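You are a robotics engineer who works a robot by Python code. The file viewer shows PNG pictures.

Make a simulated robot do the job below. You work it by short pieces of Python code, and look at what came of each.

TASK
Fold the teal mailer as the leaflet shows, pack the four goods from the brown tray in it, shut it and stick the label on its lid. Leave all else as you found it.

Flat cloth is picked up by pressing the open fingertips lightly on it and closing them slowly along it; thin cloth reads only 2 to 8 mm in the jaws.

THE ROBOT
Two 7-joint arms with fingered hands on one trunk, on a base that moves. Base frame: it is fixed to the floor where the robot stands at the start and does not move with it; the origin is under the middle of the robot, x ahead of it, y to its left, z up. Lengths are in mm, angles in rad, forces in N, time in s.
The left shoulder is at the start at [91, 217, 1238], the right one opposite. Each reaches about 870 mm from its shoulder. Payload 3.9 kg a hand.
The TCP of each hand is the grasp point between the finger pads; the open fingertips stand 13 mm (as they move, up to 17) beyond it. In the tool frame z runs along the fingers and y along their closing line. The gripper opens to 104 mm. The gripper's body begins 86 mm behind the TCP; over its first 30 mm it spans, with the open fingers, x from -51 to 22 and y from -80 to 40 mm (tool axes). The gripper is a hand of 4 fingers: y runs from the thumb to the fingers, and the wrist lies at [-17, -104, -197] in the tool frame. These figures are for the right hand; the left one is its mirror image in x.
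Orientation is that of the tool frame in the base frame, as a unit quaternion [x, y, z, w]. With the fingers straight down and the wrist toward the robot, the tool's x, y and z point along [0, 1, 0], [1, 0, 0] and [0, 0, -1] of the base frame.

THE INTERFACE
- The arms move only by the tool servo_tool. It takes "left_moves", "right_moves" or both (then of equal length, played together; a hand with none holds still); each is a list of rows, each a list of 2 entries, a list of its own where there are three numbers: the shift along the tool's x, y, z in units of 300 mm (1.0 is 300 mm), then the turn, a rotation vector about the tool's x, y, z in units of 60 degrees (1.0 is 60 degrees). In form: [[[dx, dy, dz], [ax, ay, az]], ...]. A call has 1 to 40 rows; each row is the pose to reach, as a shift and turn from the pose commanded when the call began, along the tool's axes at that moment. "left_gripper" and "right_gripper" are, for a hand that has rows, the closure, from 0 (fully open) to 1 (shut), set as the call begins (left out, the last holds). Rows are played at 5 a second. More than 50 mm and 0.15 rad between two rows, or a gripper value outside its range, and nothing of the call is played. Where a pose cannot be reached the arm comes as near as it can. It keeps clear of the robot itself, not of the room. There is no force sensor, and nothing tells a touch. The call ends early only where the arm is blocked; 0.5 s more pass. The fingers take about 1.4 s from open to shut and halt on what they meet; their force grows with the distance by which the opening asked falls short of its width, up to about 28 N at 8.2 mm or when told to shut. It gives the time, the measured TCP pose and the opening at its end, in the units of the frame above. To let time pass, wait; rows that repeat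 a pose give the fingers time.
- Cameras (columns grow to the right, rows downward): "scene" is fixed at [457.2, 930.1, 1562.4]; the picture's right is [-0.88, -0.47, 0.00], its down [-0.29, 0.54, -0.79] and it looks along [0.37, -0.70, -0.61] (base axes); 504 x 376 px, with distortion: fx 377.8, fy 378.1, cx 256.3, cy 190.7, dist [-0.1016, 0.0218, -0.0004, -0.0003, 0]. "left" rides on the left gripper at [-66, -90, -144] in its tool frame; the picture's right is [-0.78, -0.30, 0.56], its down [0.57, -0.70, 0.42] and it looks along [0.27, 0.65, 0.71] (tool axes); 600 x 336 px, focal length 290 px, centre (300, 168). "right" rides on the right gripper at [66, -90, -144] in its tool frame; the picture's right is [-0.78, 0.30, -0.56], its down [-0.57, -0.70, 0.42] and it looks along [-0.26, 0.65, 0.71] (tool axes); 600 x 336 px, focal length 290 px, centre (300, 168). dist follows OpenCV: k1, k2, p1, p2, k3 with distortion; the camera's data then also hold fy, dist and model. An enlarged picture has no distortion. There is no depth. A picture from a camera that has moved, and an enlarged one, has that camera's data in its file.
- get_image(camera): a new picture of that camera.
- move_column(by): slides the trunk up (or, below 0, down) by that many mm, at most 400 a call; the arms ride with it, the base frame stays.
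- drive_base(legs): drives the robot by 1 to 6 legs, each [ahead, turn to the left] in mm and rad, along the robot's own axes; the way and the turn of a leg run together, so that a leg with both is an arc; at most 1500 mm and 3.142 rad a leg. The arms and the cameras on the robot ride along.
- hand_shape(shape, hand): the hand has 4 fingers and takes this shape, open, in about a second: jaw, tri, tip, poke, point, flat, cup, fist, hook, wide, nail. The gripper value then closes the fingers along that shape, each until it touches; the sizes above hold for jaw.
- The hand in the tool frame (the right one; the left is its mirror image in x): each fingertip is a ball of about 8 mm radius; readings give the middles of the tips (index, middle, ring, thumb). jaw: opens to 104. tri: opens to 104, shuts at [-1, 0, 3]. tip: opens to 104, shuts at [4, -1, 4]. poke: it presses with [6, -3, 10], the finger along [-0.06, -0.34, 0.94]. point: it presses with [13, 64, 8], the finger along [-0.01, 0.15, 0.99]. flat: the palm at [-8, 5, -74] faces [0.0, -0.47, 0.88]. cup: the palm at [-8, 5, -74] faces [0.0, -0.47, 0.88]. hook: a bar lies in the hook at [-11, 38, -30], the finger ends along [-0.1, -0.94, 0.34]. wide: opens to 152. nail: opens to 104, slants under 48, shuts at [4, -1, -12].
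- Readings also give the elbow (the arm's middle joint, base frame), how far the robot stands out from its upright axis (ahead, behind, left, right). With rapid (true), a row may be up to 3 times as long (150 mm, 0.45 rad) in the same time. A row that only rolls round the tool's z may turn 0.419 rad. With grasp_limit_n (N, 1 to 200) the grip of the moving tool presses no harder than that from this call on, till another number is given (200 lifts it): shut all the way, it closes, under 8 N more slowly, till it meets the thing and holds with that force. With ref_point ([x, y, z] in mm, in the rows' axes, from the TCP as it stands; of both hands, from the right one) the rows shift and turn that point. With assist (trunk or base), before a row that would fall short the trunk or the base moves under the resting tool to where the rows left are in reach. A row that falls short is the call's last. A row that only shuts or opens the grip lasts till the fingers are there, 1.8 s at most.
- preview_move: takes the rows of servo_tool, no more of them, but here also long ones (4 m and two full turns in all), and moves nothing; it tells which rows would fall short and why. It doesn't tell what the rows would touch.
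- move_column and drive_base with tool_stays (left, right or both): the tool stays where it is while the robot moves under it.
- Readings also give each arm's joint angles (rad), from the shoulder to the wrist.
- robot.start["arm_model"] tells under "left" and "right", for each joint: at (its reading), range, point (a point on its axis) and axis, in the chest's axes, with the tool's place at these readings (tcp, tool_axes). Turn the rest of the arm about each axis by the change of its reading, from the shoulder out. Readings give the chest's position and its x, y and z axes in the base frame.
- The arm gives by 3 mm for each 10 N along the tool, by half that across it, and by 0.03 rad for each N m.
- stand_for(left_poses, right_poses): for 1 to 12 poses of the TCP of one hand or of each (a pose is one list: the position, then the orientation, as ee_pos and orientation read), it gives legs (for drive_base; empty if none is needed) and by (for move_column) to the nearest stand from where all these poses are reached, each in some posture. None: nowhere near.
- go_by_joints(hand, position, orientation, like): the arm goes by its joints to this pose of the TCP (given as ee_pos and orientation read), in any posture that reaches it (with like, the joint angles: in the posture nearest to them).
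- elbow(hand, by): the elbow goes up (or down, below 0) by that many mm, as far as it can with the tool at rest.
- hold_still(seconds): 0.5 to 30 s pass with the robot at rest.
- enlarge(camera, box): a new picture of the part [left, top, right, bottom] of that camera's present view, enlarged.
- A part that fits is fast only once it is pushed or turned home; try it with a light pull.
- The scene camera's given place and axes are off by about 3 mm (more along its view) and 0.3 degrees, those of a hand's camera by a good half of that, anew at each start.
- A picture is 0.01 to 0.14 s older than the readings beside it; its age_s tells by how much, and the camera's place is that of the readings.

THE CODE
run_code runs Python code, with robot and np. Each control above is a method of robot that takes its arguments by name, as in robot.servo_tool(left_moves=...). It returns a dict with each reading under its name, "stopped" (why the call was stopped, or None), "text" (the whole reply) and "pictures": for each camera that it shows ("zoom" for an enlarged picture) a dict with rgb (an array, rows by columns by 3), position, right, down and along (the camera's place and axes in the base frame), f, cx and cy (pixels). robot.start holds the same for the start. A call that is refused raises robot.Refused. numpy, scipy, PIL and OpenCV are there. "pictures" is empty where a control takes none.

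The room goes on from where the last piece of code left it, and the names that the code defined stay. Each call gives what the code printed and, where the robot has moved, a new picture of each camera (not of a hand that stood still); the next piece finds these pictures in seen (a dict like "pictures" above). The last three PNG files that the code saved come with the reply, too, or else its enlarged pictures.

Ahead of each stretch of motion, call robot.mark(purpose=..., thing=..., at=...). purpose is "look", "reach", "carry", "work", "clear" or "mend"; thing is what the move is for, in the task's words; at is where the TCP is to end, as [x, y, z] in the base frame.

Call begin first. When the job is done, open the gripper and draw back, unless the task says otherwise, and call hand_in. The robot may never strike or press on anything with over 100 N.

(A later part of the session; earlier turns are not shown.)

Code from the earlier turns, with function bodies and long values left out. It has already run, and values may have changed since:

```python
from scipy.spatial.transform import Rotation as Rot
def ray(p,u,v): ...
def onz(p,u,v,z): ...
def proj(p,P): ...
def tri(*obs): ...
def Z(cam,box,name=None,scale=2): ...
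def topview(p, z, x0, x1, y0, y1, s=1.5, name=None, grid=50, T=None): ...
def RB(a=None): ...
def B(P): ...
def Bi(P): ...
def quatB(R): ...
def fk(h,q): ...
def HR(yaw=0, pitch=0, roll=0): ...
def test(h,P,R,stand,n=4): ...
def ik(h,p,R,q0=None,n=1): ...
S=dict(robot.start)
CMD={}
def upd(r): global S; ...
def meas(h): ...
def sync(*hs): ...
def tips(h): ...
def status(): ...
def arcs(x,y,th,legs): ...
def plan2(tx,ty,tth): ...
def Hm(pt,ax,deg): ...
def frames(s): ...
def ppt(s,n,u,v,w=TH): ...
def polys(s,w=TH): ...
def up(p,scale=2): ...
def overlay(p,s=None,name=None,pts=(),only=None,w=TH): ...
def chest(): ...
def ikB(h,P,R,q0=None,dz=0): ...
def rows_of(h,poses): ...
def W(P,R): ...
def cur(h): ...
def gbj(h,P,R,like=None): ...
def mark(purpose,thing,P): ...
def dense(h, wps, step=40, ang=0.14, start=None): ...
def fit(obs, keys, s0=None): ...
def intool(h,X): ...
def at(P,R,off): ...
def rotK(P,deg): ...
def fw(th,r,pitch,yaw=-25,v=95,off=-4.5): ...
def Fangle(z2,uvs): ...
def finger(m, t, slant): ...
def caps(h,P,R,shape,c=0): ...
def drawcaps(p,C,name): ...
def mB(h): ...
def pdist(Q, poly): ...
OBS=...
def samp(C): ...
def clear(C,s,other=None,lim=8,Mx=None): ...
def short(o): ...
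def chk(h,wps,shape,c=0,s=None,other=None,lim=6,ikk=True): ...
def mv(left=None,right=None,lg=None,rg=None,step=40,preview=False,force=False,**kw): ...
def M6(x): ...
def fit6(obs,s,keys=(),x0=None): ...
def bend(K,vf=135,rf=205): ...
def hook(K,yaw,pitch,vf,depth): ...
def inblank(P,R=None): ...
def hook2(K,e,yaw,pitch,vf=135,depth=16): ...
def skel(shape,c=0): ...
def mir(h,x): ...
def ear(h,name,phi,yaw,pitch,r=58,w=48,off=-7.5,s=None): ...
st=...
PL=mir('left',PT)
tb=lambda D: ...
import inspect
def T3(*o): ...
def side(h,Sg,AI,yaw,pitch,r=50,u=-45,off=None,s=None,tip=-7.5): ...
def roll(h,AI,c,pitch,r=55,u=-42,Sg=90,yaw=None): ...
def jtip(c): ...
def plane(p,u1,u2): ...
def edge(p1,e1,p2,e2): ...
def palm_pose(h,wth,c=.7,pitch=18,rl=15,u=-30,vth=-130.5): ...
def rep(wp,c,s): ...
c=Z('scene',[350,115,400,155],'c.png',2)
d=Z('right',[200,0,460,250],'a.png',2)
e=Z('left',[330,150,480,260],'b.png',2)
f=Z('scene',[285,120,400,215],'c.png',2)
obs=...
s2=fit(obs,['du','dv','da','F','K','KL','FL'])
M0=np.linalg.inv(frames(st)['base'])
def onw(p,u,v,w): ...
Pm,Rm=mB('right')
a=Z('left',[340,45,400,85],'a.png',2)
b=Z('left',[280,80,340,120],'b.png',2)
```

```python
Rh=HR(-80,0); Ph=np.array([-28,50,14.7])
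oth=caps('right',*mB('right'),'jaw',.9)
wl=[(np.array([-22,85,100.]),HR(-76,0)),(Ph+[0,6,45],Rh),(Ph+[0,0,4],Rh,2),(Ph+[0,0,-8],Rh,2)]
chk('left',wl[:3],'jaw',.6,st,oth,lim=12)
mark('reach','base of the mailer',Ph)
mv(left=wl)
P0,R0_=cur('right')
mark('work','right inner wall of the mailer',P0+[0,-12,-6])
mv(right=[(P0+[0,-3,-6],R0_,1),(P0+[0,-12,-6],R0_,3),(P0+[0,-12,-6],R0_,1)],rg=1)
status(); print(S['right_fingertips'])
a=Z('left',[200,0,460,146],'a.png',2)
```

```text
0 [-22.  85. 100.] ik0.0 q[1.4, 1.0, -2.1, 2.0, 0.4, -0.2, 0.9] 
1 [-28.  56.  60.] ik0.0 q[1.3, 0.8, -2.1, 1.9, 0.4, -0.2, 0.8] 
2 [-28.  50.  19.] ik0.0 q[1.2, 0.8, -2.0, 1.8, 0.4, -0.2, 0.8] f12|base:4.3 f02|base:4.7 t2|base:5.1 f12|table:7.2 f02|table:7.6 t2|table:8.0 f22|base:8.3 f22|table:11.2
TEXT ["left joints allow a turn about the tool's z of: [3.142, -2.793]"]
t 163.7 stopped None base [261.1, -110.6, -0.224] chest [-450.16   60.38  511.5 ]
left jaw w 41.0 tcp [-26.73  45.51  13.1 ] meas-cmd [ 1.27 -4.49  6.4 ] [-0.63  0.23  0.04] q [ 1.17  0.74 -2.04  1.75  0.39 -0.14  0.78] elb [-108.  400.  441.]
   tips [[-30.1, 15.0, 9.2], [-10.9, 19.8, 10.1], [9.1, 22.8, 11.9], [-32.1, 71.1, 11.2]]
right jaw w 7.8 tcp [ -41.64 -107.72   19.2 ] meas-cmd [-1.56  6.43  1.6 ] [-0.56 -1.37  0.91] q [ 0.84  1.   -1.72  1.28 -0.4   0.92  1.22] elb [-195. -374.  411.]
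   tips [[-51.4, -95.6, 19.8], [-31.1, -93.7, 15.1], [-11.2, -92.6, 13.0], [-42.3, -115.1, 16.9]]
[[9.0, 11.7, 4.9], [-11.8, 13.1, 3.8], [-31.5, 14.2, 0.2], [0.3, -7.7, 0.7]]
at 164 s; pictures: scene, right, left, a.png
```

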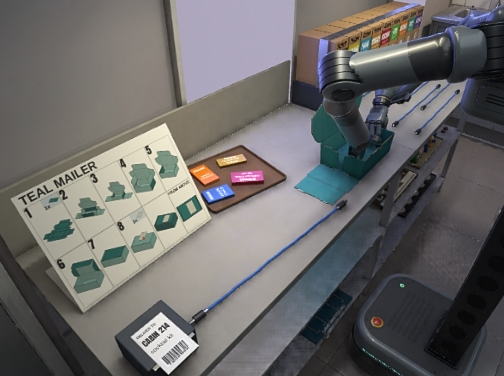

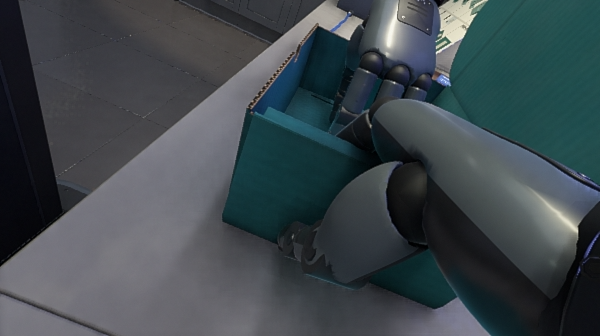

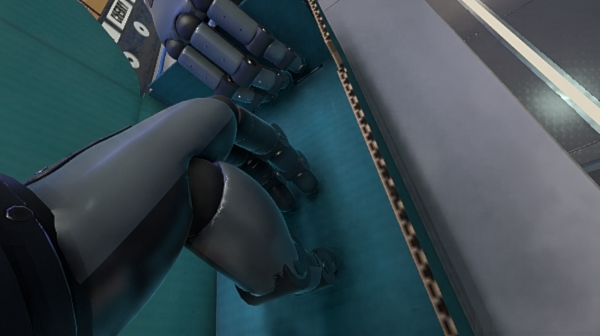

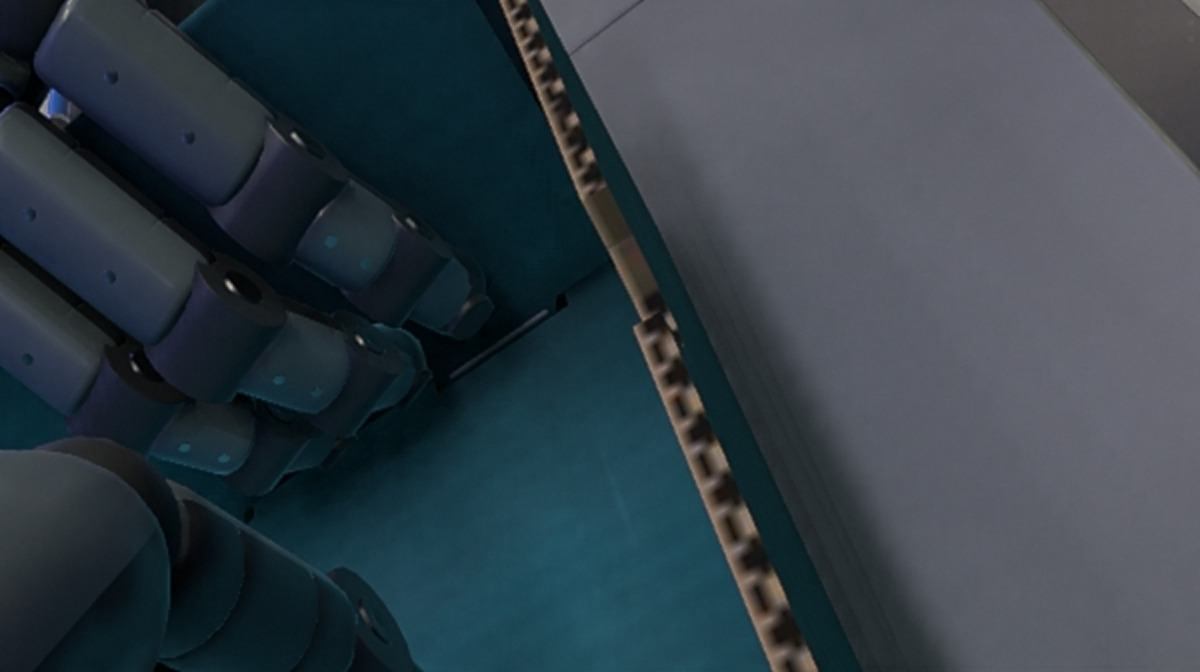

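```python
a=Z('left',[280,52,340,92],'a.png',2)
b=Z('right',[230,85,320,145],'b.png',2)
c=Z('scene',[365,125,400,155],'c.png',2)
```

```text
at 164 s; pictures: a.png, b.png, c.png
```

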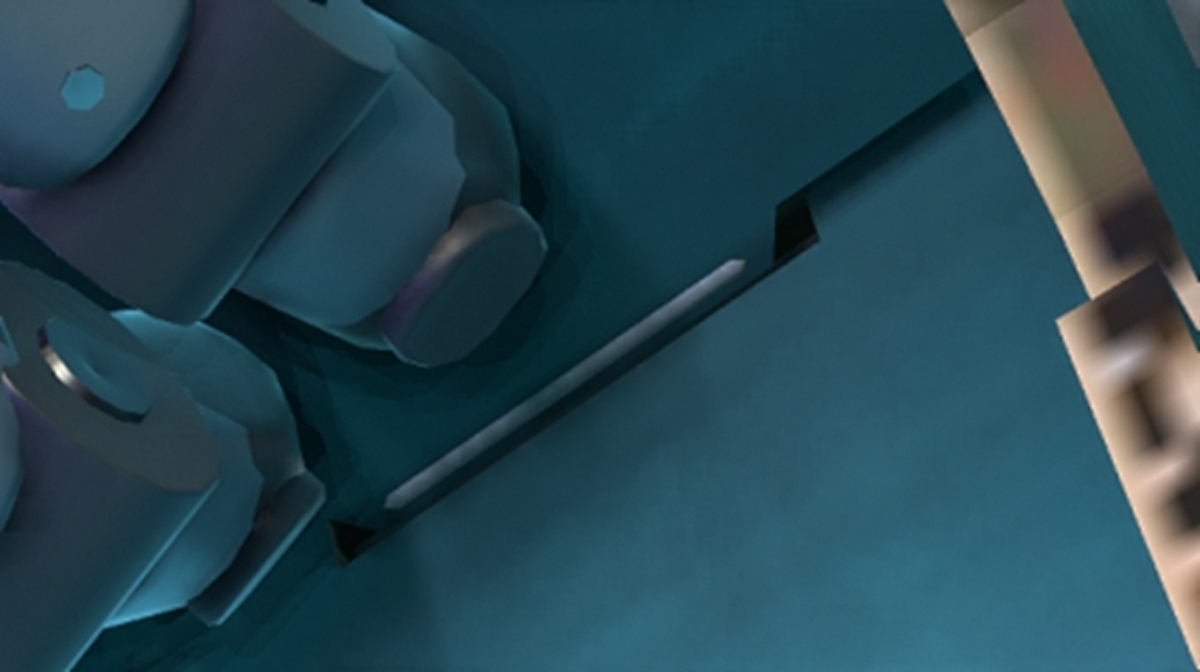

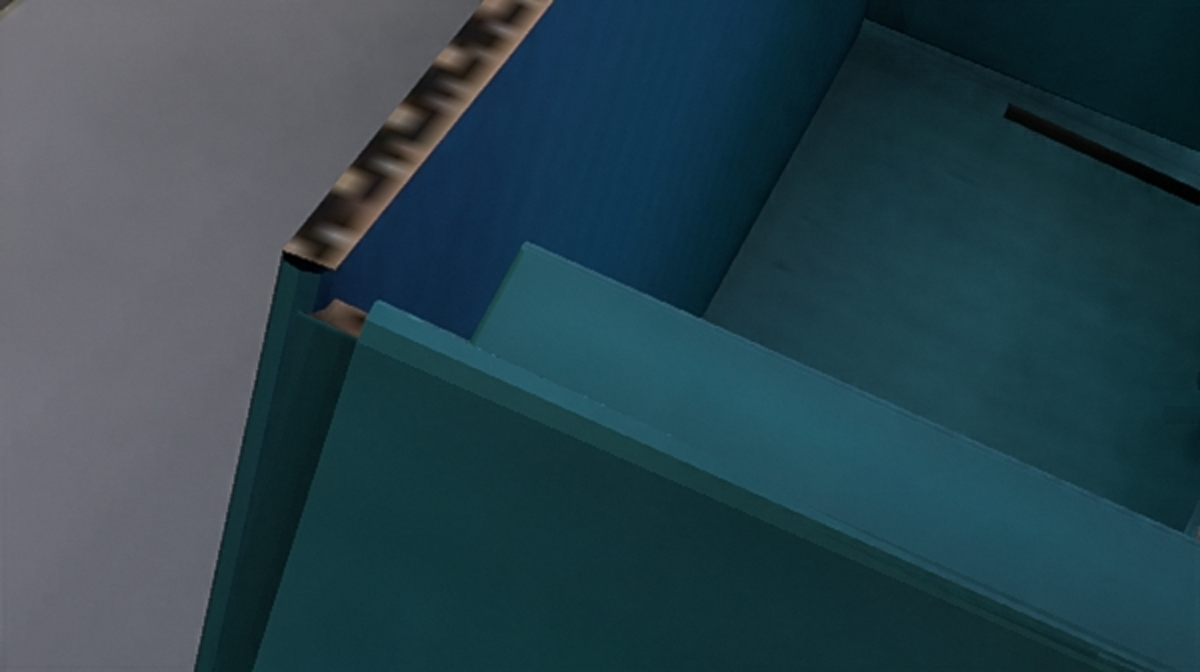

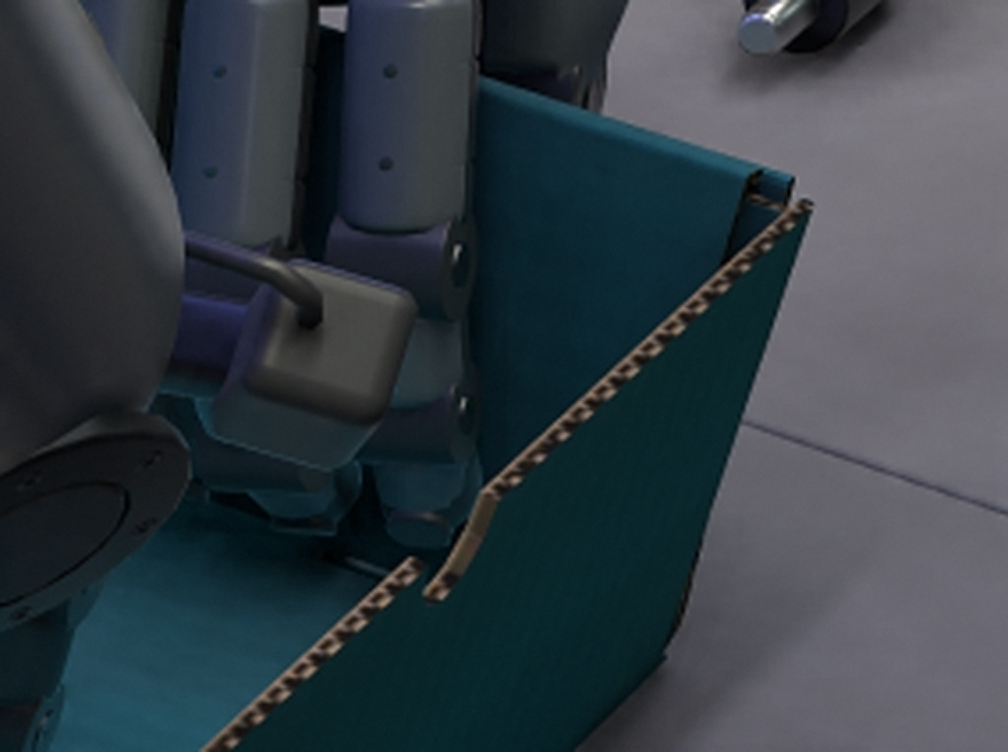

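```python
P0,R0_=cur('right')
R1=Rot.from_euler('y',5,degrees=True).as_matrix()@R0_
mv(right=[(P0+[0,0,-4],R1,2),(P0+[0,1,-11],R1,3),(P0+[0,1,-11],R1,1)])
status(); print(S['right_fingertips'])
a=Z('left',[280,52,340,92],'a.png',2)
b=Z('right',[230,65,320,145],'b.png',2)
```

```text
t 165.0 stopped None base [261.1, -110.6, -0.226] chest [-454.53   58.83  510.5 ]
left jaw w 39.3 tcp [-29.37  45.86  13.8 ] meas-cmd [-1.37 -4.14  7.1 ] [-0.45 -0.09  0.04] q [ 1.17  0.74 -2.04  1.74  0.39 -0.14  0.78] elb [-104.  400.  438.]
   tips [[-32.7, 15.4, 9.8], [-13.6, 20.2, 10.8], [6.4, 23.1, 12.7], [-32.9, 70.5, 11.9]]
right jaw w 7.5 tcp [ -41.39 -107.46   19.1 ] meas-cmd [-1.31  5.69 12.5 ] [ 0.01 -4.94  1.31] q [ 0.84  0.96 -1.72  1.22 -0.39  0.96  1.22] elb [-187. -366.  406.]
   tips [[-51.2, -95.4, 20.1], [-31.7, -95.0, 15.6], [-12.2, -93.7, 13.9], [-41.4, -114.5, 16.5]]
[[9.0, 11.7, 4.9], [-10.9, 11.6, 3.0], [-30.0, 12.9, -1.3], [-0.5, -7.4, 0.8]]
at 165 s; pictures: scene, a.png, b.png
```

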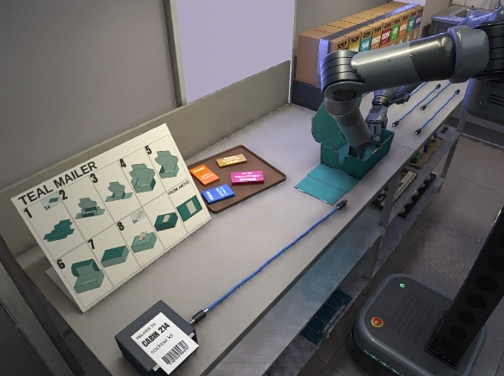

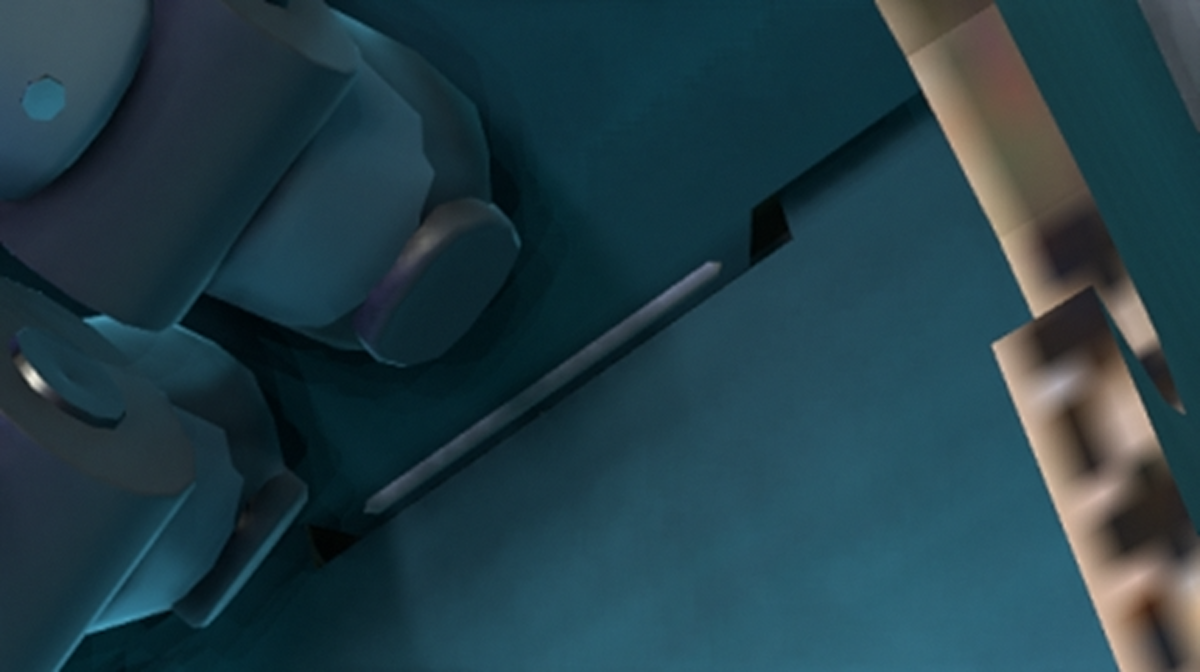

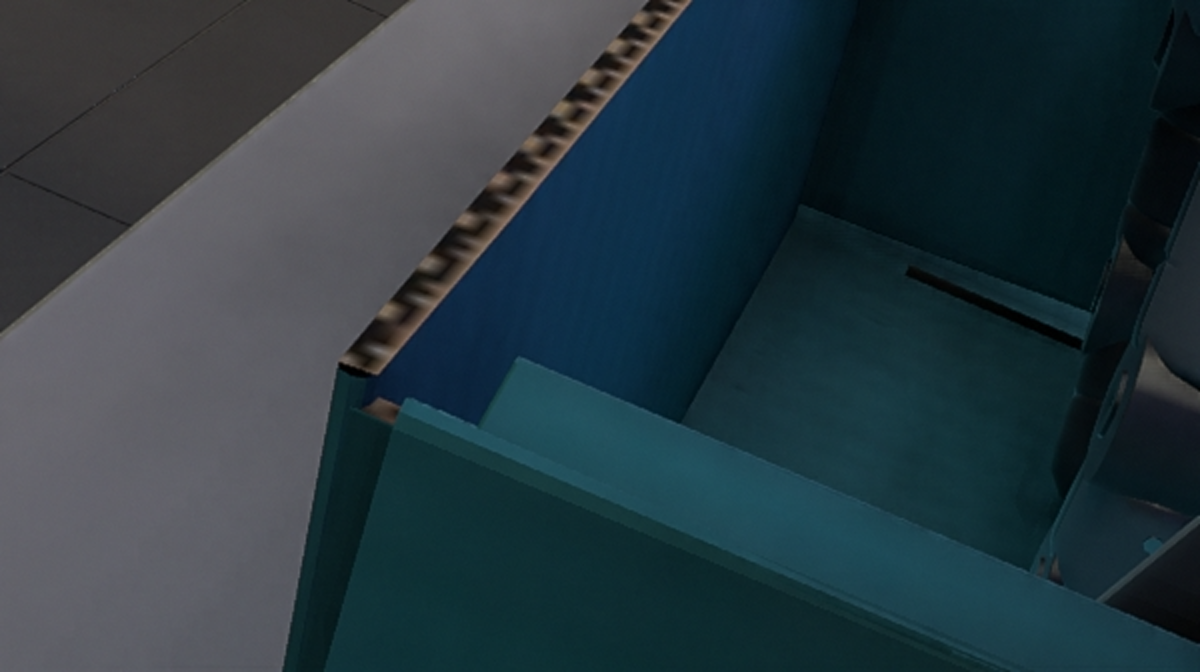

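```python
P0,R0_=cur('right')
mv(right=[(P0+[0,6,-2],R0_,4)])
status(); print(S['right_fingertips'])
a=Z('left',[280,52,340,92],'a.png',2)
b=Z('right',[230,65,320,145],'b.png',2)
```

```text
t 166.1 stopped None base [261.1, -110.6, -0.226] chest [-454.54   57.91  511.8 ]
left jaw w 39.2 tcp [-29.55  45.31  13.9 ] meas-cmd [-1.55 -4.69  7.2 ] [-0.32 -0.18 -0.08] q [ 1.17  0.74 -2.04  1.74  0.39 -0.14  0.78] elb [-108.  403.  437.]
   tips [[-32.9, 14.8, 9.9], [-13.8, 19.6, 10.9], [6.2, 22.5, 12.8], [-33.1, 70.0, 12.1]]
right jaw w 7.5 tcp [ -40.93 -106.75   19.8 ] meas-cmd [-0.84  0.4  15.2 ] [ 0.2  -5.01  1.03] q [ 0.84  0.96 -1.72  1.23 -0.39  0.96  1.23] elb [-189. -364.  402.]
   tips [[-49.0, -95.2, 21.5], [-30.7, -94.7, 15.8], [-11.7, -93.1, 14.6], [-40.9, -113.7, 17.2]]
Traceback (most recent call last):
  File "code126", line 2, in <module>
    mv(right=[(P0+[0,6,-2],R0_,4)])
    ~~^^^^^^^^^^^^^^^^^^^^^^^^^^^^^
  File "code47", line 20, in mv
    status(); sync(*D); raise RuntimeError('stopped/short: '+str(r['stopped']))
                        ^^^^^^^^^^^^^^^^^^^^^^^^^^^^^^^^^^^^^^^^^^^^^^^^^^^^^^^
RuntimeError: stopped/short: None
at 166 s; pictures: scene
```

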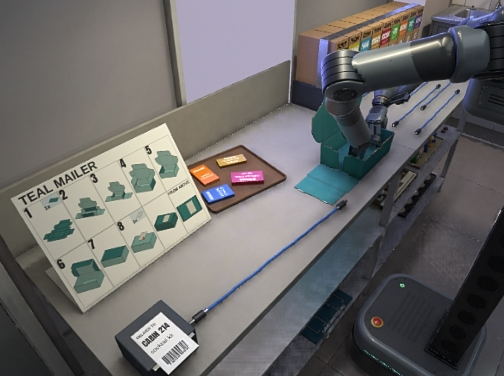

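```python
print(S['text'][:600])
CMD['right']=W(P0+[0,6,-2],R0_)
a=Z('left',[280,52,340,92],'a.png',2)
b=Z('left',[235,90,275,120],'b.png',2)
c=Z('scene',[370,128,398,150],'c.png',2)
```

```text
clock: 166.1
left_ee_pos: [667.4, -209.2, 835.9]
left_orientation: [1.0, -0.019, 0.001, 0.003]
left_grip_width: 39.2
left_shape: jaw
left_fingertips: [[-8.6, 29.4, 4.2], [11.1, 28.0, 3.2], [31.3, 28.6, 1.3], [0.8, -24.9, 1.7]]
left_joint angles: [1.169, 0.738, -2.035, 1.74, 0.387, -0.14, 0.777]
left_elbow: [665.8, 156.8, 1259.0]
right_ee_pos: [624.4, -355.5, 841.8]
right_orientation: [0.099, 0.975, 0.133, -0.146]
right_grip_width: 7.5
right_shape: jaw
right_fingertips: [[7.7, 11.4, 3.6], [-11.5, 11.1, 3.2], [-30.0, 12.9, -1.3], [-0.5, -7.4, 0.8]]
right_joint angles: [0.838, 0.962, -1.719, 1.22
at 166 s; pictures: a.png, b.png, c.png
```

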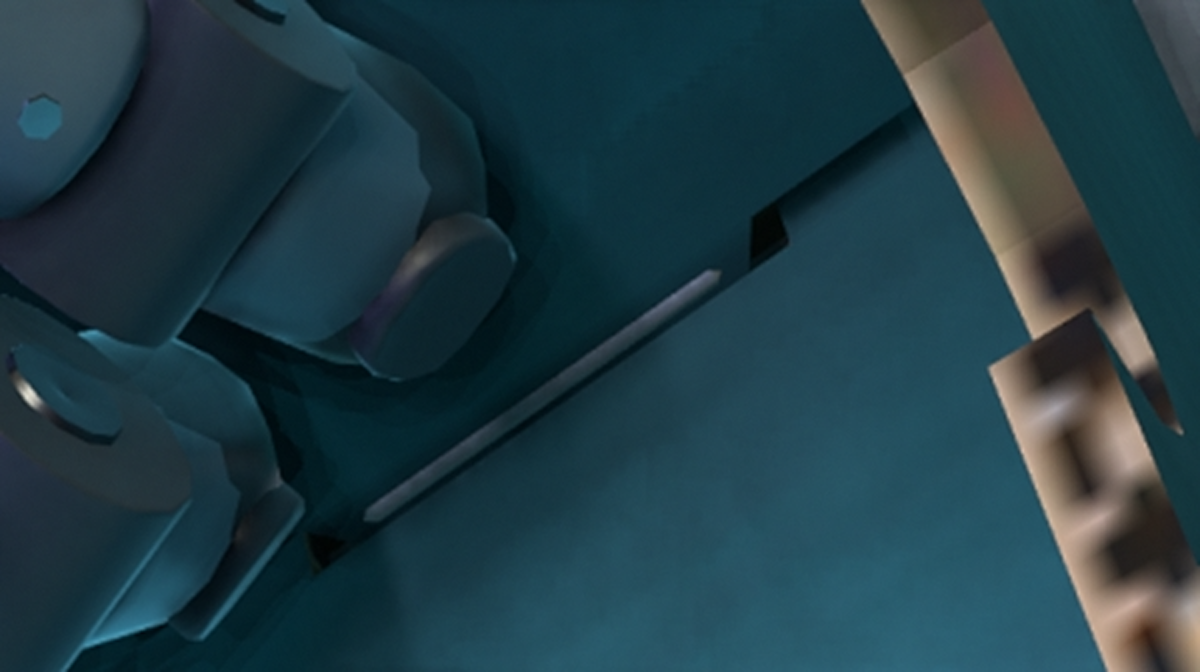

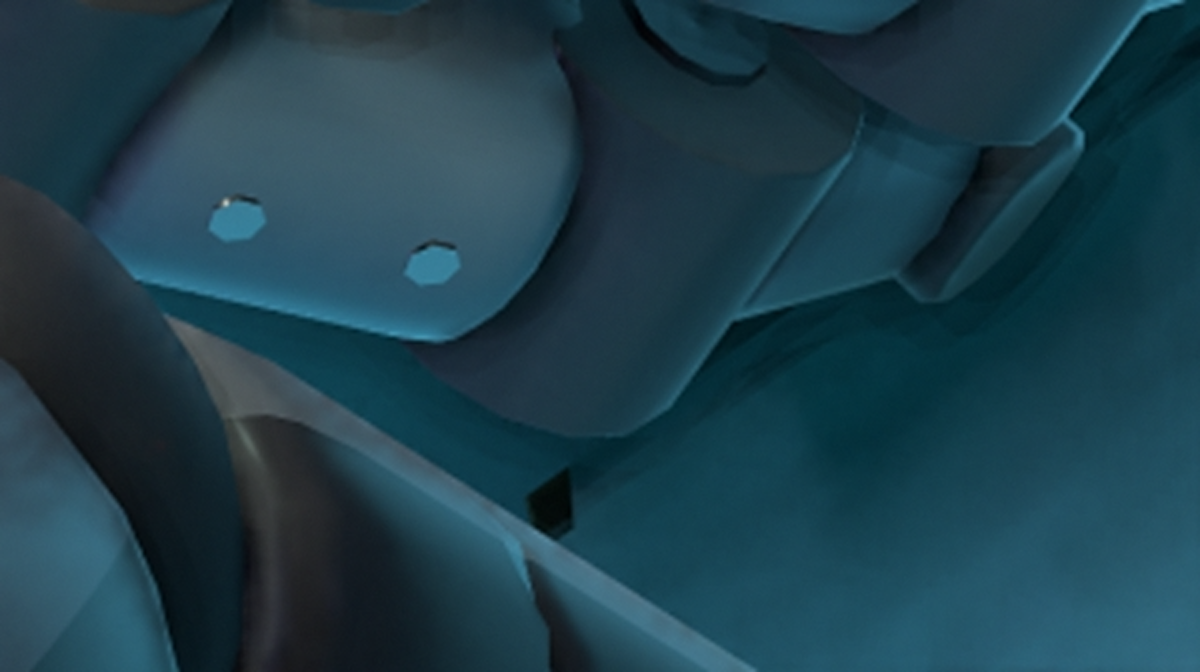

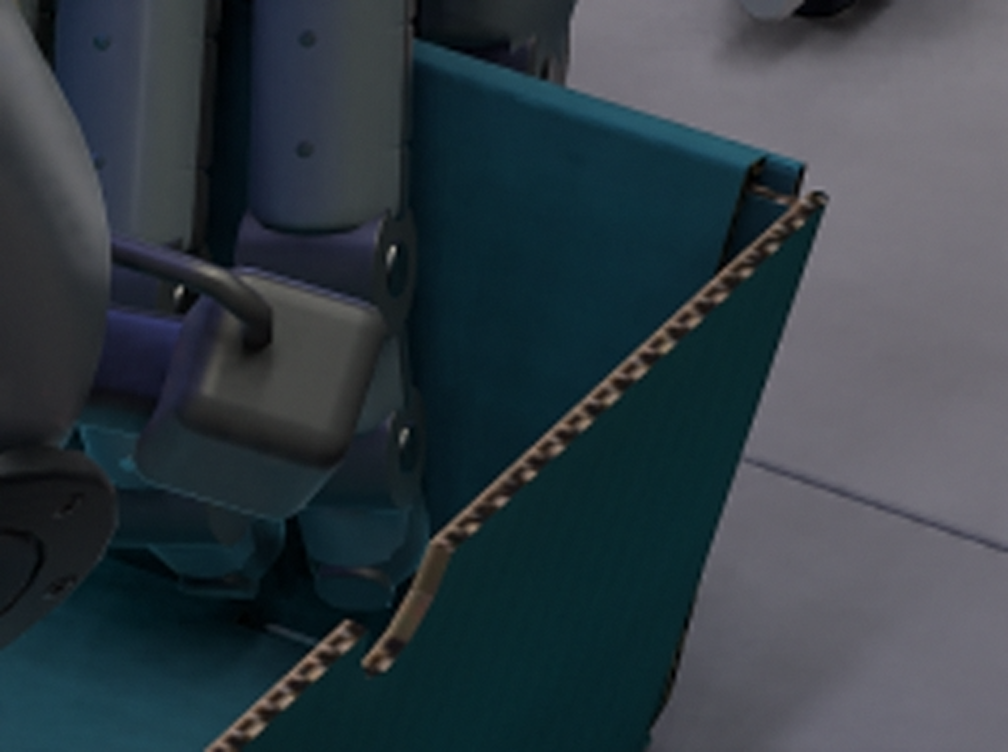

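```python
src=inspect.getsource(mv).replace('force=False,','force=False,tol=14,').replace('for h in D)>14','for h in D)>tol')
exec(src)
P0,R0_=cur('right')
mv(right=[(P0,R0_)],rg=.75,tol=20)
status(); print(S['right_fingertips'])
a=Z('left',[280,52,340,92],'a.png',2)
c=Z('scene',[370,128,398,150],'c.png',2)
```

```text
t 167.6 stopped None base [261.1, -110.6, -0.226] chest [-453.67   57.68  511.1 ]
left jaw w 39.2 tcp [-29.5   45.53  13.9 ] meas-cmd [-1.5  -4.47  7.2 ] [-0.43 -0.2  -0.08] q [ 1.17  0.74 -2.04  1.74  0.39 -0.14  0.78] elb [-106.  402.  435.]
   tips [[-32.9, 15.1, 9.9], [-13.7, 19.8, 10.9], [6.3, 22.7, 12.9], [-33.0, 70.2, 12.0]]
right jaw w 26.7 tcp [ -40.07 -104.11   18.6 ] meas-cmd [ 0.02  3.04 14.  ] [ 1.23 -5.16  0.2 ] q [ 0.82  0.96 -1.71  1.22 -0.37  0.96  1.21] elb [-191. -366.  402.]
   tips [[-49.6, -82.5, 22.8], [-29.6, -83.7, 17.0], [-8.8, -74.8, 16.0], [-42.3, -124.7, 10.2]]
[[9.5, 21.6, 4.5], [-11.2, 19.8, 3.4], [-31.7, 29.0, 0.1], [0.3, -22.1, 3.3]]
at 168 s; pictures: scene, right, a.png, c.png
```

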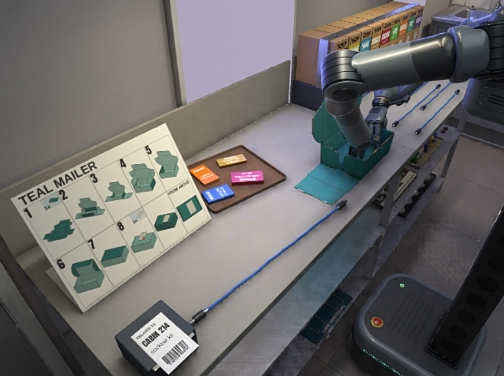

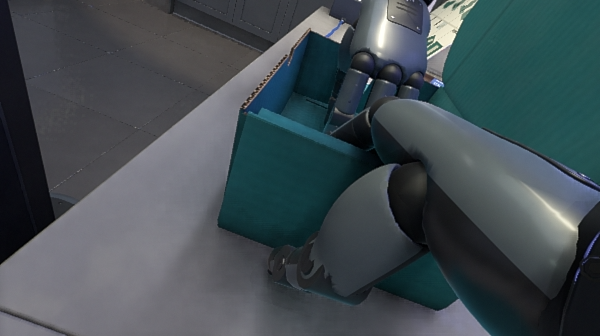

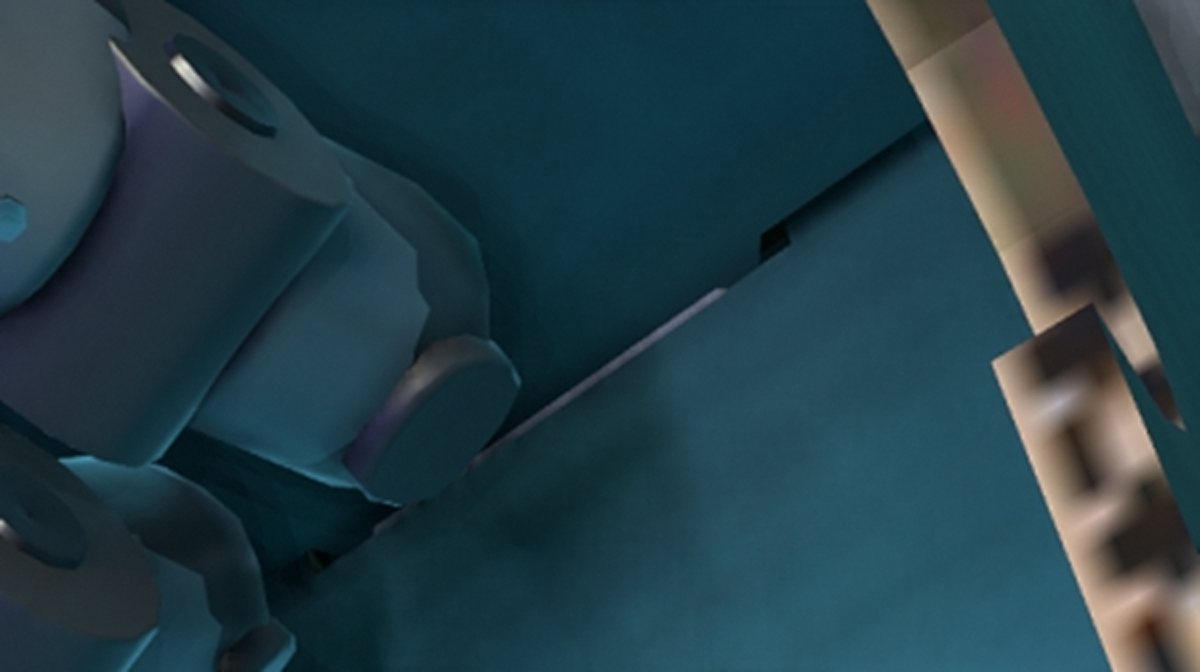

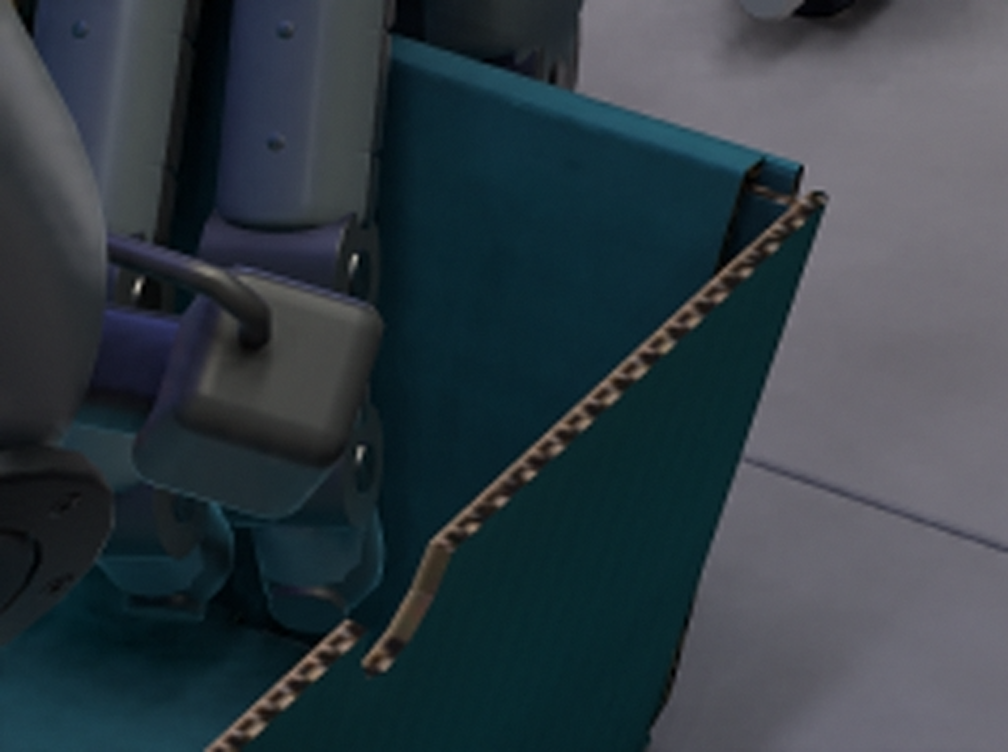

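```python
Pm,Rm=mB('right')
Rup=HR(80,6,5)
mark('clear','right side wall of the mailer',Pm+[-8,0,95])
mv(right=[(Pm+[0,0,2],Rm,2),(Pm+[0,0,40],HR(92,10,12),1),(Pm+[-8,0,95],Rup,2)],rg=.6,tol=20)
status()
a=Z('left',[280,52,340,92],'a.png',2)
b=Z('left',[130,0,380,140],'b.png',2)
c=Z('scene',[355,120,400,155],'c.png',2)
```

```text
t 169.3 stopped None base [261.1, -110.6, -0.226] chest [-448.34   58.11  512.1 ]
left jaw w 39.2 tcp [-26.61  44.    13.5 ] meas-cmd [ 1.39 -6.    6.8 ] [-0.31  0.41 -0.08] q [ 1.18  0.74 -2.04  1.75  0.39 -0.14  0.78] elb [-105.  401.  441.]
   tips [[-30.8, 14.9, 9.8], [-10.9, 18.3, 10.3], [9.1, 21.2, 12.1], [-31.1, 69.7, 10.2]]
right jaw w 40.8 tcp [ -49.89 -101.21  114.8 ] meas-cmd [-1.83  2.9   1.2 ] [-0.19 -0.2   0.05] q [ 0.97  1.38 -1.73  1.88 -0.63  0.47  1.52] elb [-236. -427.  503.]
   tips [[-53.9, -72.1, 114.2], [-34.2, -75.1, 113.7], [-13.6, -78.3, 115.0], [-55.5, -129.7, 108.9]]
at 169 s; pictures: scene, right, a.png, b.png, c.png
```

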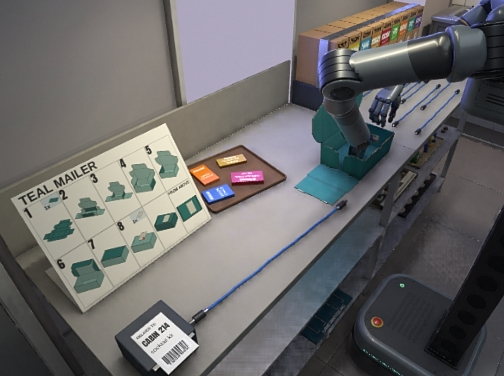

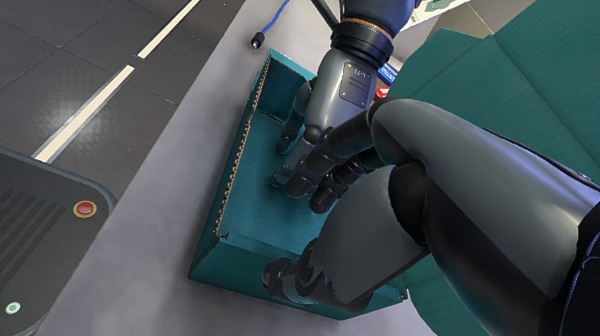

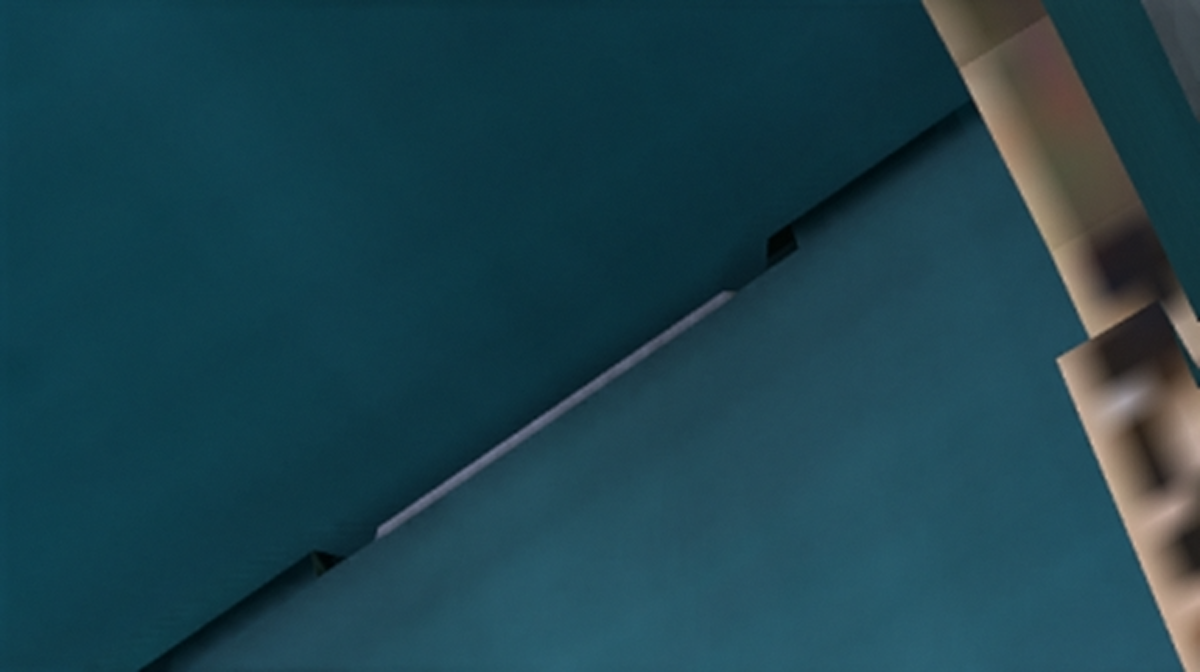

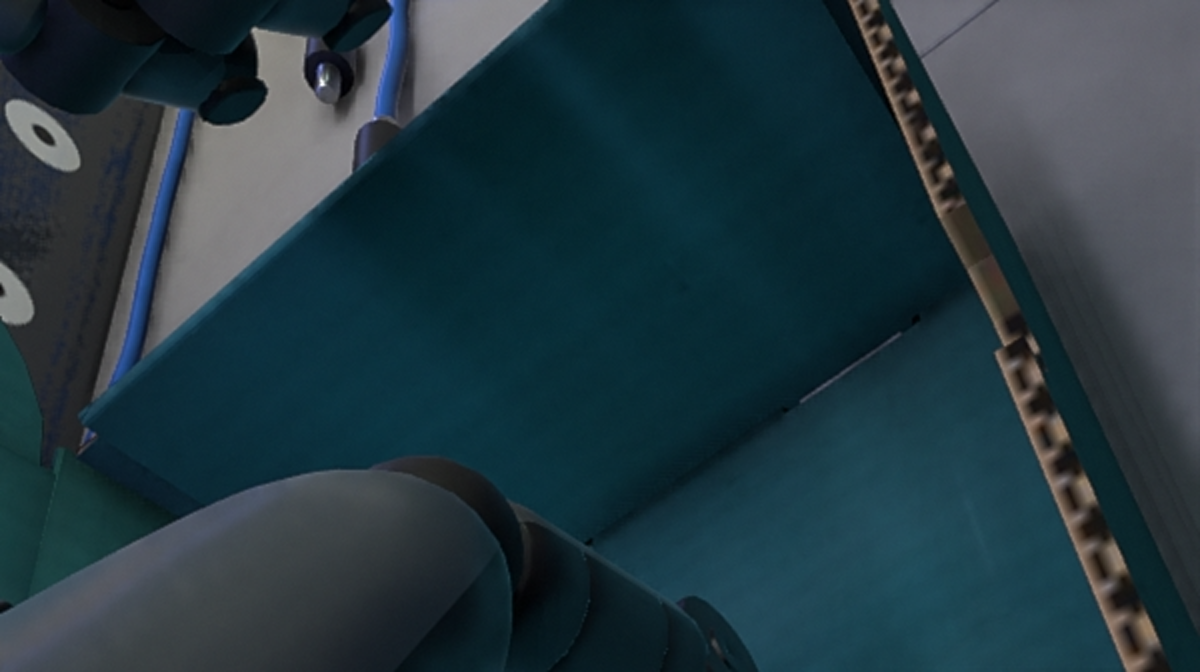

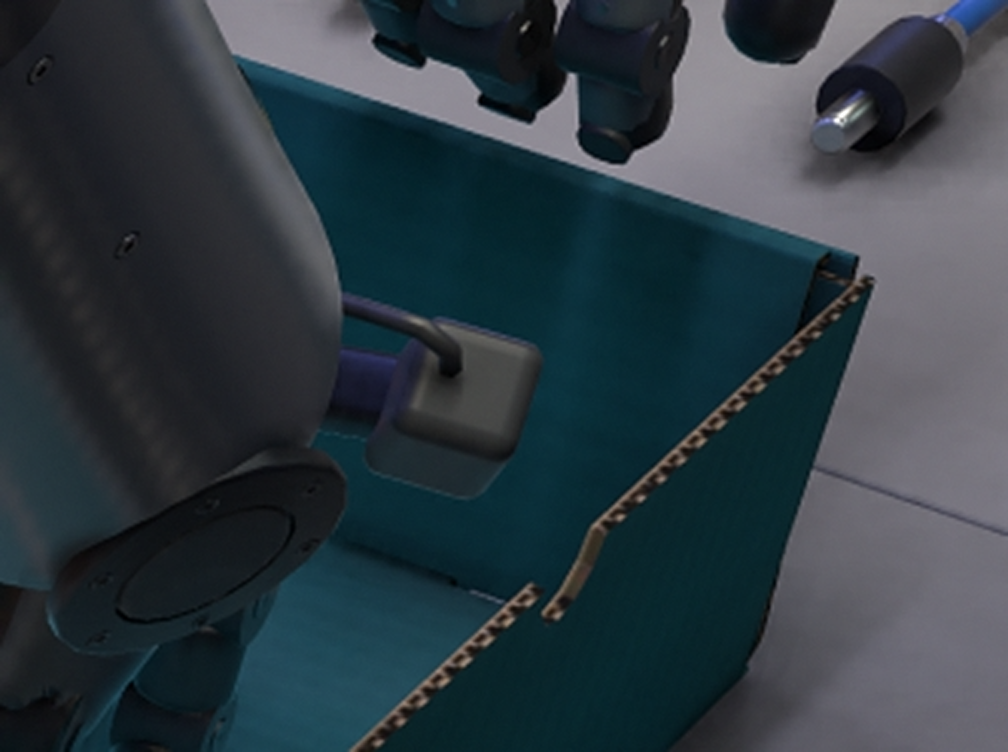

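```python
f=Z('scene',[285,120,400,215],'a.png',2)
d=Z('right',[150,20,450,336],'b.png',2)
sc=seen['scene']
print('leaflet',Bi(onz(sc,213,222,822)).round(),Bi(onz(sc,80,311,822)).round(),'hose',Bi(onz(sc,300,232,826)).round(),Bi(onz(sc,250,275,826)).round())
```

```text
leaflet [138. 582.   0.] [158. 998.   0.] hose [-80. 457.   4.] [-72. 662.   4.]
at 169 s; pictures: a.png, b.png
```

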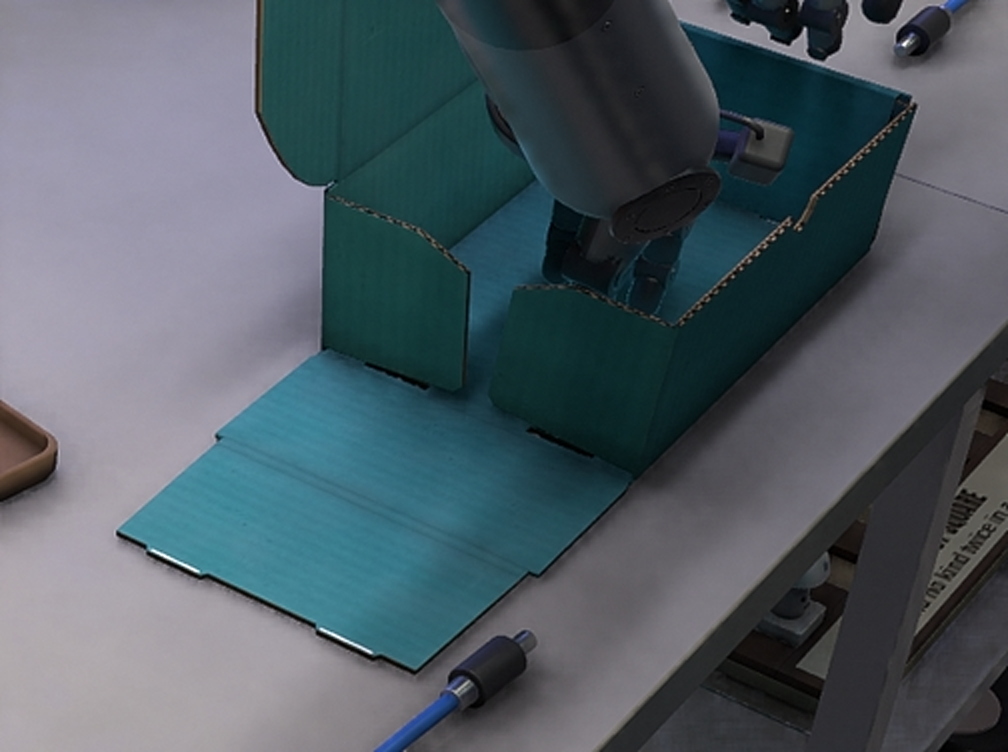

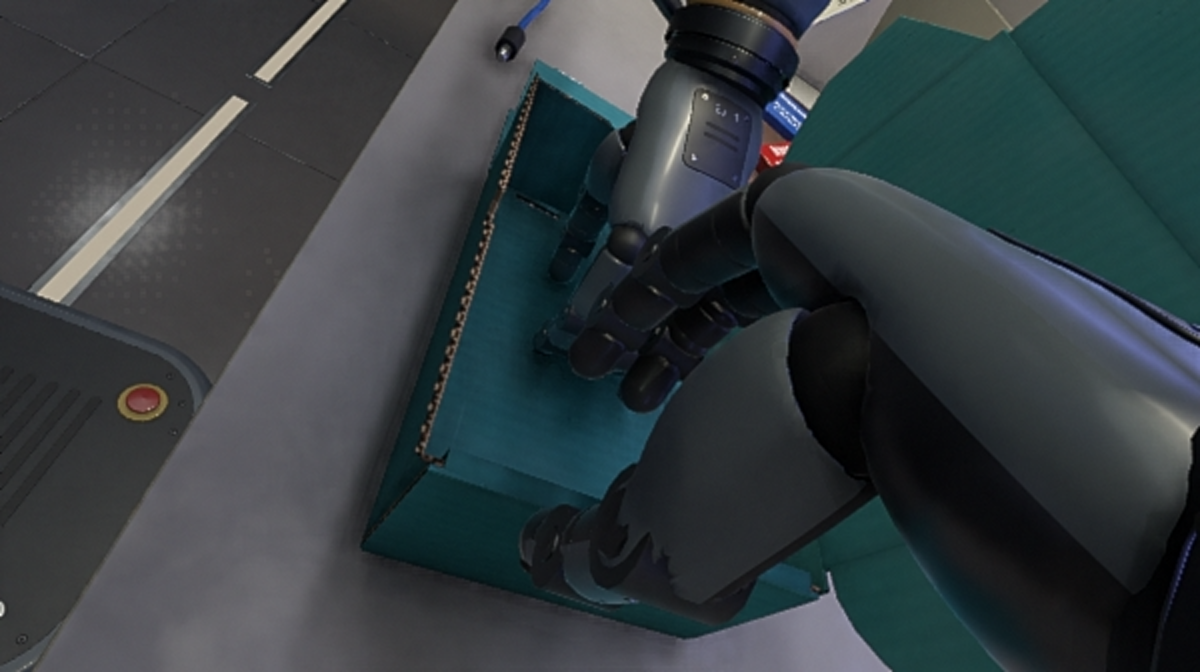

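```python
st.update(SR=90,AR=88,IR=92,KR=90,FR=90)
obs=[(f,(117,532),'IL',(71,287.5)),(f,(416,670),'IL',(-71,287.5)),(f,(216,435),'SL',(78,203)),(f,(537,574),'SL',(-78,203)),(f,(633,480),'SL',(-78,121.5)),
(f,(325,191),'K',(157.5,118)),(f,(467,270),'KL',(140,190.5)),(f,(512,290),'FL',(-140,190.5)),(f,(677,326),'F',(-157.5,118,0)),(f,(917,104),'F',(-157.5,-118,0)),(f,(871,250),'base',(-78,-121.5,0)),
(d,(361,547),'base',(-78,-123,0)),(d,(682,639),'base',(78,-123,0)),(d,(416,452),'F',(-157.5,-118,0)),(d,(535,78),'F',(-157.5,118))]
s2=fit(obs,['du','dv','da','F','K','KL','FL'])
st.update({k:float(s2[k]) for k in ['du','dv','da','F','K','KL','FL']})
OBS['hoseL']=([(-117,262),(-97,262),(-68,460),(-62,700),(-82,700),(-92,460)],0,19); OBS['leaflet']=([(135,582),(260,582),(280,998),(155,998)],0,300)
Pg,Rg=inblank([-20,-118.2,55],HR(94,0))
def tilt(P,R,ang,dz=0):
    c,_=inblank([0,-122.9,0]); ax=frames(st)['base'][:3,0]; Q=Rot.from_rotvec(ax*np.radians(ang)).as_matrix()
    return c+Q@(np.array(P)-c)+[0,0,dz],Q@R
chk('right',[(Pg+[0,0,45],Rg),(Pg,Rg)],'jaw',.6,st,None,lim=12)
print(tilt(Pg,Rg,14)[0], ikB('right',*tilt(Pg,Rg,14))[:2])
E=ppt(st,'IL',-35,291,0); print('edge',E,tilt(E,np.eye(3),14)[0])
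Rl=HR(-80,40)
chk('left',[(at([-52,330,62],Rl,PL),Rl),(at([-52,258,58],Rl,PL),Rl)],'point',0,dict(st,du=2000),None,lim=40)
```

```text
{'du': -12.4, 'dv': 10.4, 'da': 0.8, 'F': 86.5, 'K': 83.6, 'KL': 86.1, 'FL': 88.9} res [0.5 0.9 1.  0.8 1.  0.4 0.2 0.7 1.3 0.5 0.6 2.4 1.2 0.8 4.1]
0 [ -31. -108.  100.] ik0.0 q[1.1, 1.3, -1.8, 1.7, -0.8, 0.6, 1.5] 
1 [ -31. -108.   55.] ik0.0 q[1.0, 1.2, -1.8, 1.6, -0.7, 0.6, 1.4] 
[ -30.44 -121.57   54.5 ] (0.0, array([ 0.76,  1.2 , -1.58,  1.54, -0.45,  0.74,  0.99]))
edge [-51.58 300.82   0.  ] [-51.4  288.52 100.13]
0 [-48. 381.  19.] ik0.0 q[0.7, 1.1, -2.0, 1.0, 0.5, 1.4, 0.3] t0|hoseL:24.4 t1|hoseL:27.4 flange|hoseL:29.6 t2|hoseL:30.2 wrist2|hoseL:31.9 wrist|hoseL:32.5 f21|table:34.7 f11|table:34.7 f11|hoseL:35.0 f22|table:36.2 f12|table:36.2 f12|hoseL:36.5
1 [-48. 309.  15.] ik0.0 q[0.7, 1.1, -2.0, 1.3, 0.5, 1.2, 0.3] t0|hoseL:23.4 flange|hoseL:26.3 t1|hoseL:26.4 wrist2|hoseL:27.9 wrist|hoseL:28.7 t2|hoseL:30.2 f21|table:30.7 f11|table:30.7 f22|table:32.2 f12|table:32.2 t1|plugL:32.4 t2|plugL:34.9 t0|plugL:37.0 t0|table:39.1
at 169 s; pictures: none, as the robot has not moved
```

```python
Rl35=HR(-80,35); Pst=at([-52,328,100],Rl35,PL)
hl,Rl0=mB('left')
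mark('reach','left side wall of the mailer',Pst)
mv(left=[(hl+[0,2,8],Rl0,1),(np.array([-26,62,75.]),Rl0,2),(np.array([-26,110,116.]),HR(-80,5),2),(np.array([-36,240,110.]),HR(-80,20),3),(Pst,Rl35,4)],
   right=[(Pg+[0,0,45],Rg,3),(Pg,Rg,3)],step=42,tol=20)
upd(robot.hand_shape(shape='point',hand='left')); sync('left')
mark('work','mailer',tilt(Pg,Rg,13)[0])
mv(right=[(Pg,Rg)],rg=1)
status()
```

```text
TEXT ["left joints allow a turn about the tool's z of: [4.014, -1.571]"]
t 176.0 stopped None base [261.1, -110.6, -0.226] chest [-447.31   57.61  512.  ]
left point w 95.9 tcp [-49.9  382.54  58.7 ] meas-cmd [-0.17 -0.14  0.  ] [ 0.03 -0.14 -0.07] q [ 0.8   1.31 -2.05  1.31  0.43  1.26  0.34] elb [-239.  537.  460.]
   tips [[-53.0, 329.1, 95.0], [-45.2, 421.6, 99.5], [-27.5, 430.5, 102.6], [-65.4, 369.8, 97.6]]
right jaw w 3.9 tcp [ -32.45 -109.13   53.2 ] meas-cmd [-1.81 -1.   -1.8 ] [ 0.03 -0.23  0.04] q [ 1.01  1.18 -1.81  1.64 -0.72  0.55  1.36] elb [-196. -395.  472.]
   tips [[-41.0, -99.8, 48.3], [-22.3, -100.6, 49.3], [-4.0, -100.5, 52.6], [-32.0, -121.1, 50.5]]
at 176 s; pictures: scene, right, left
```

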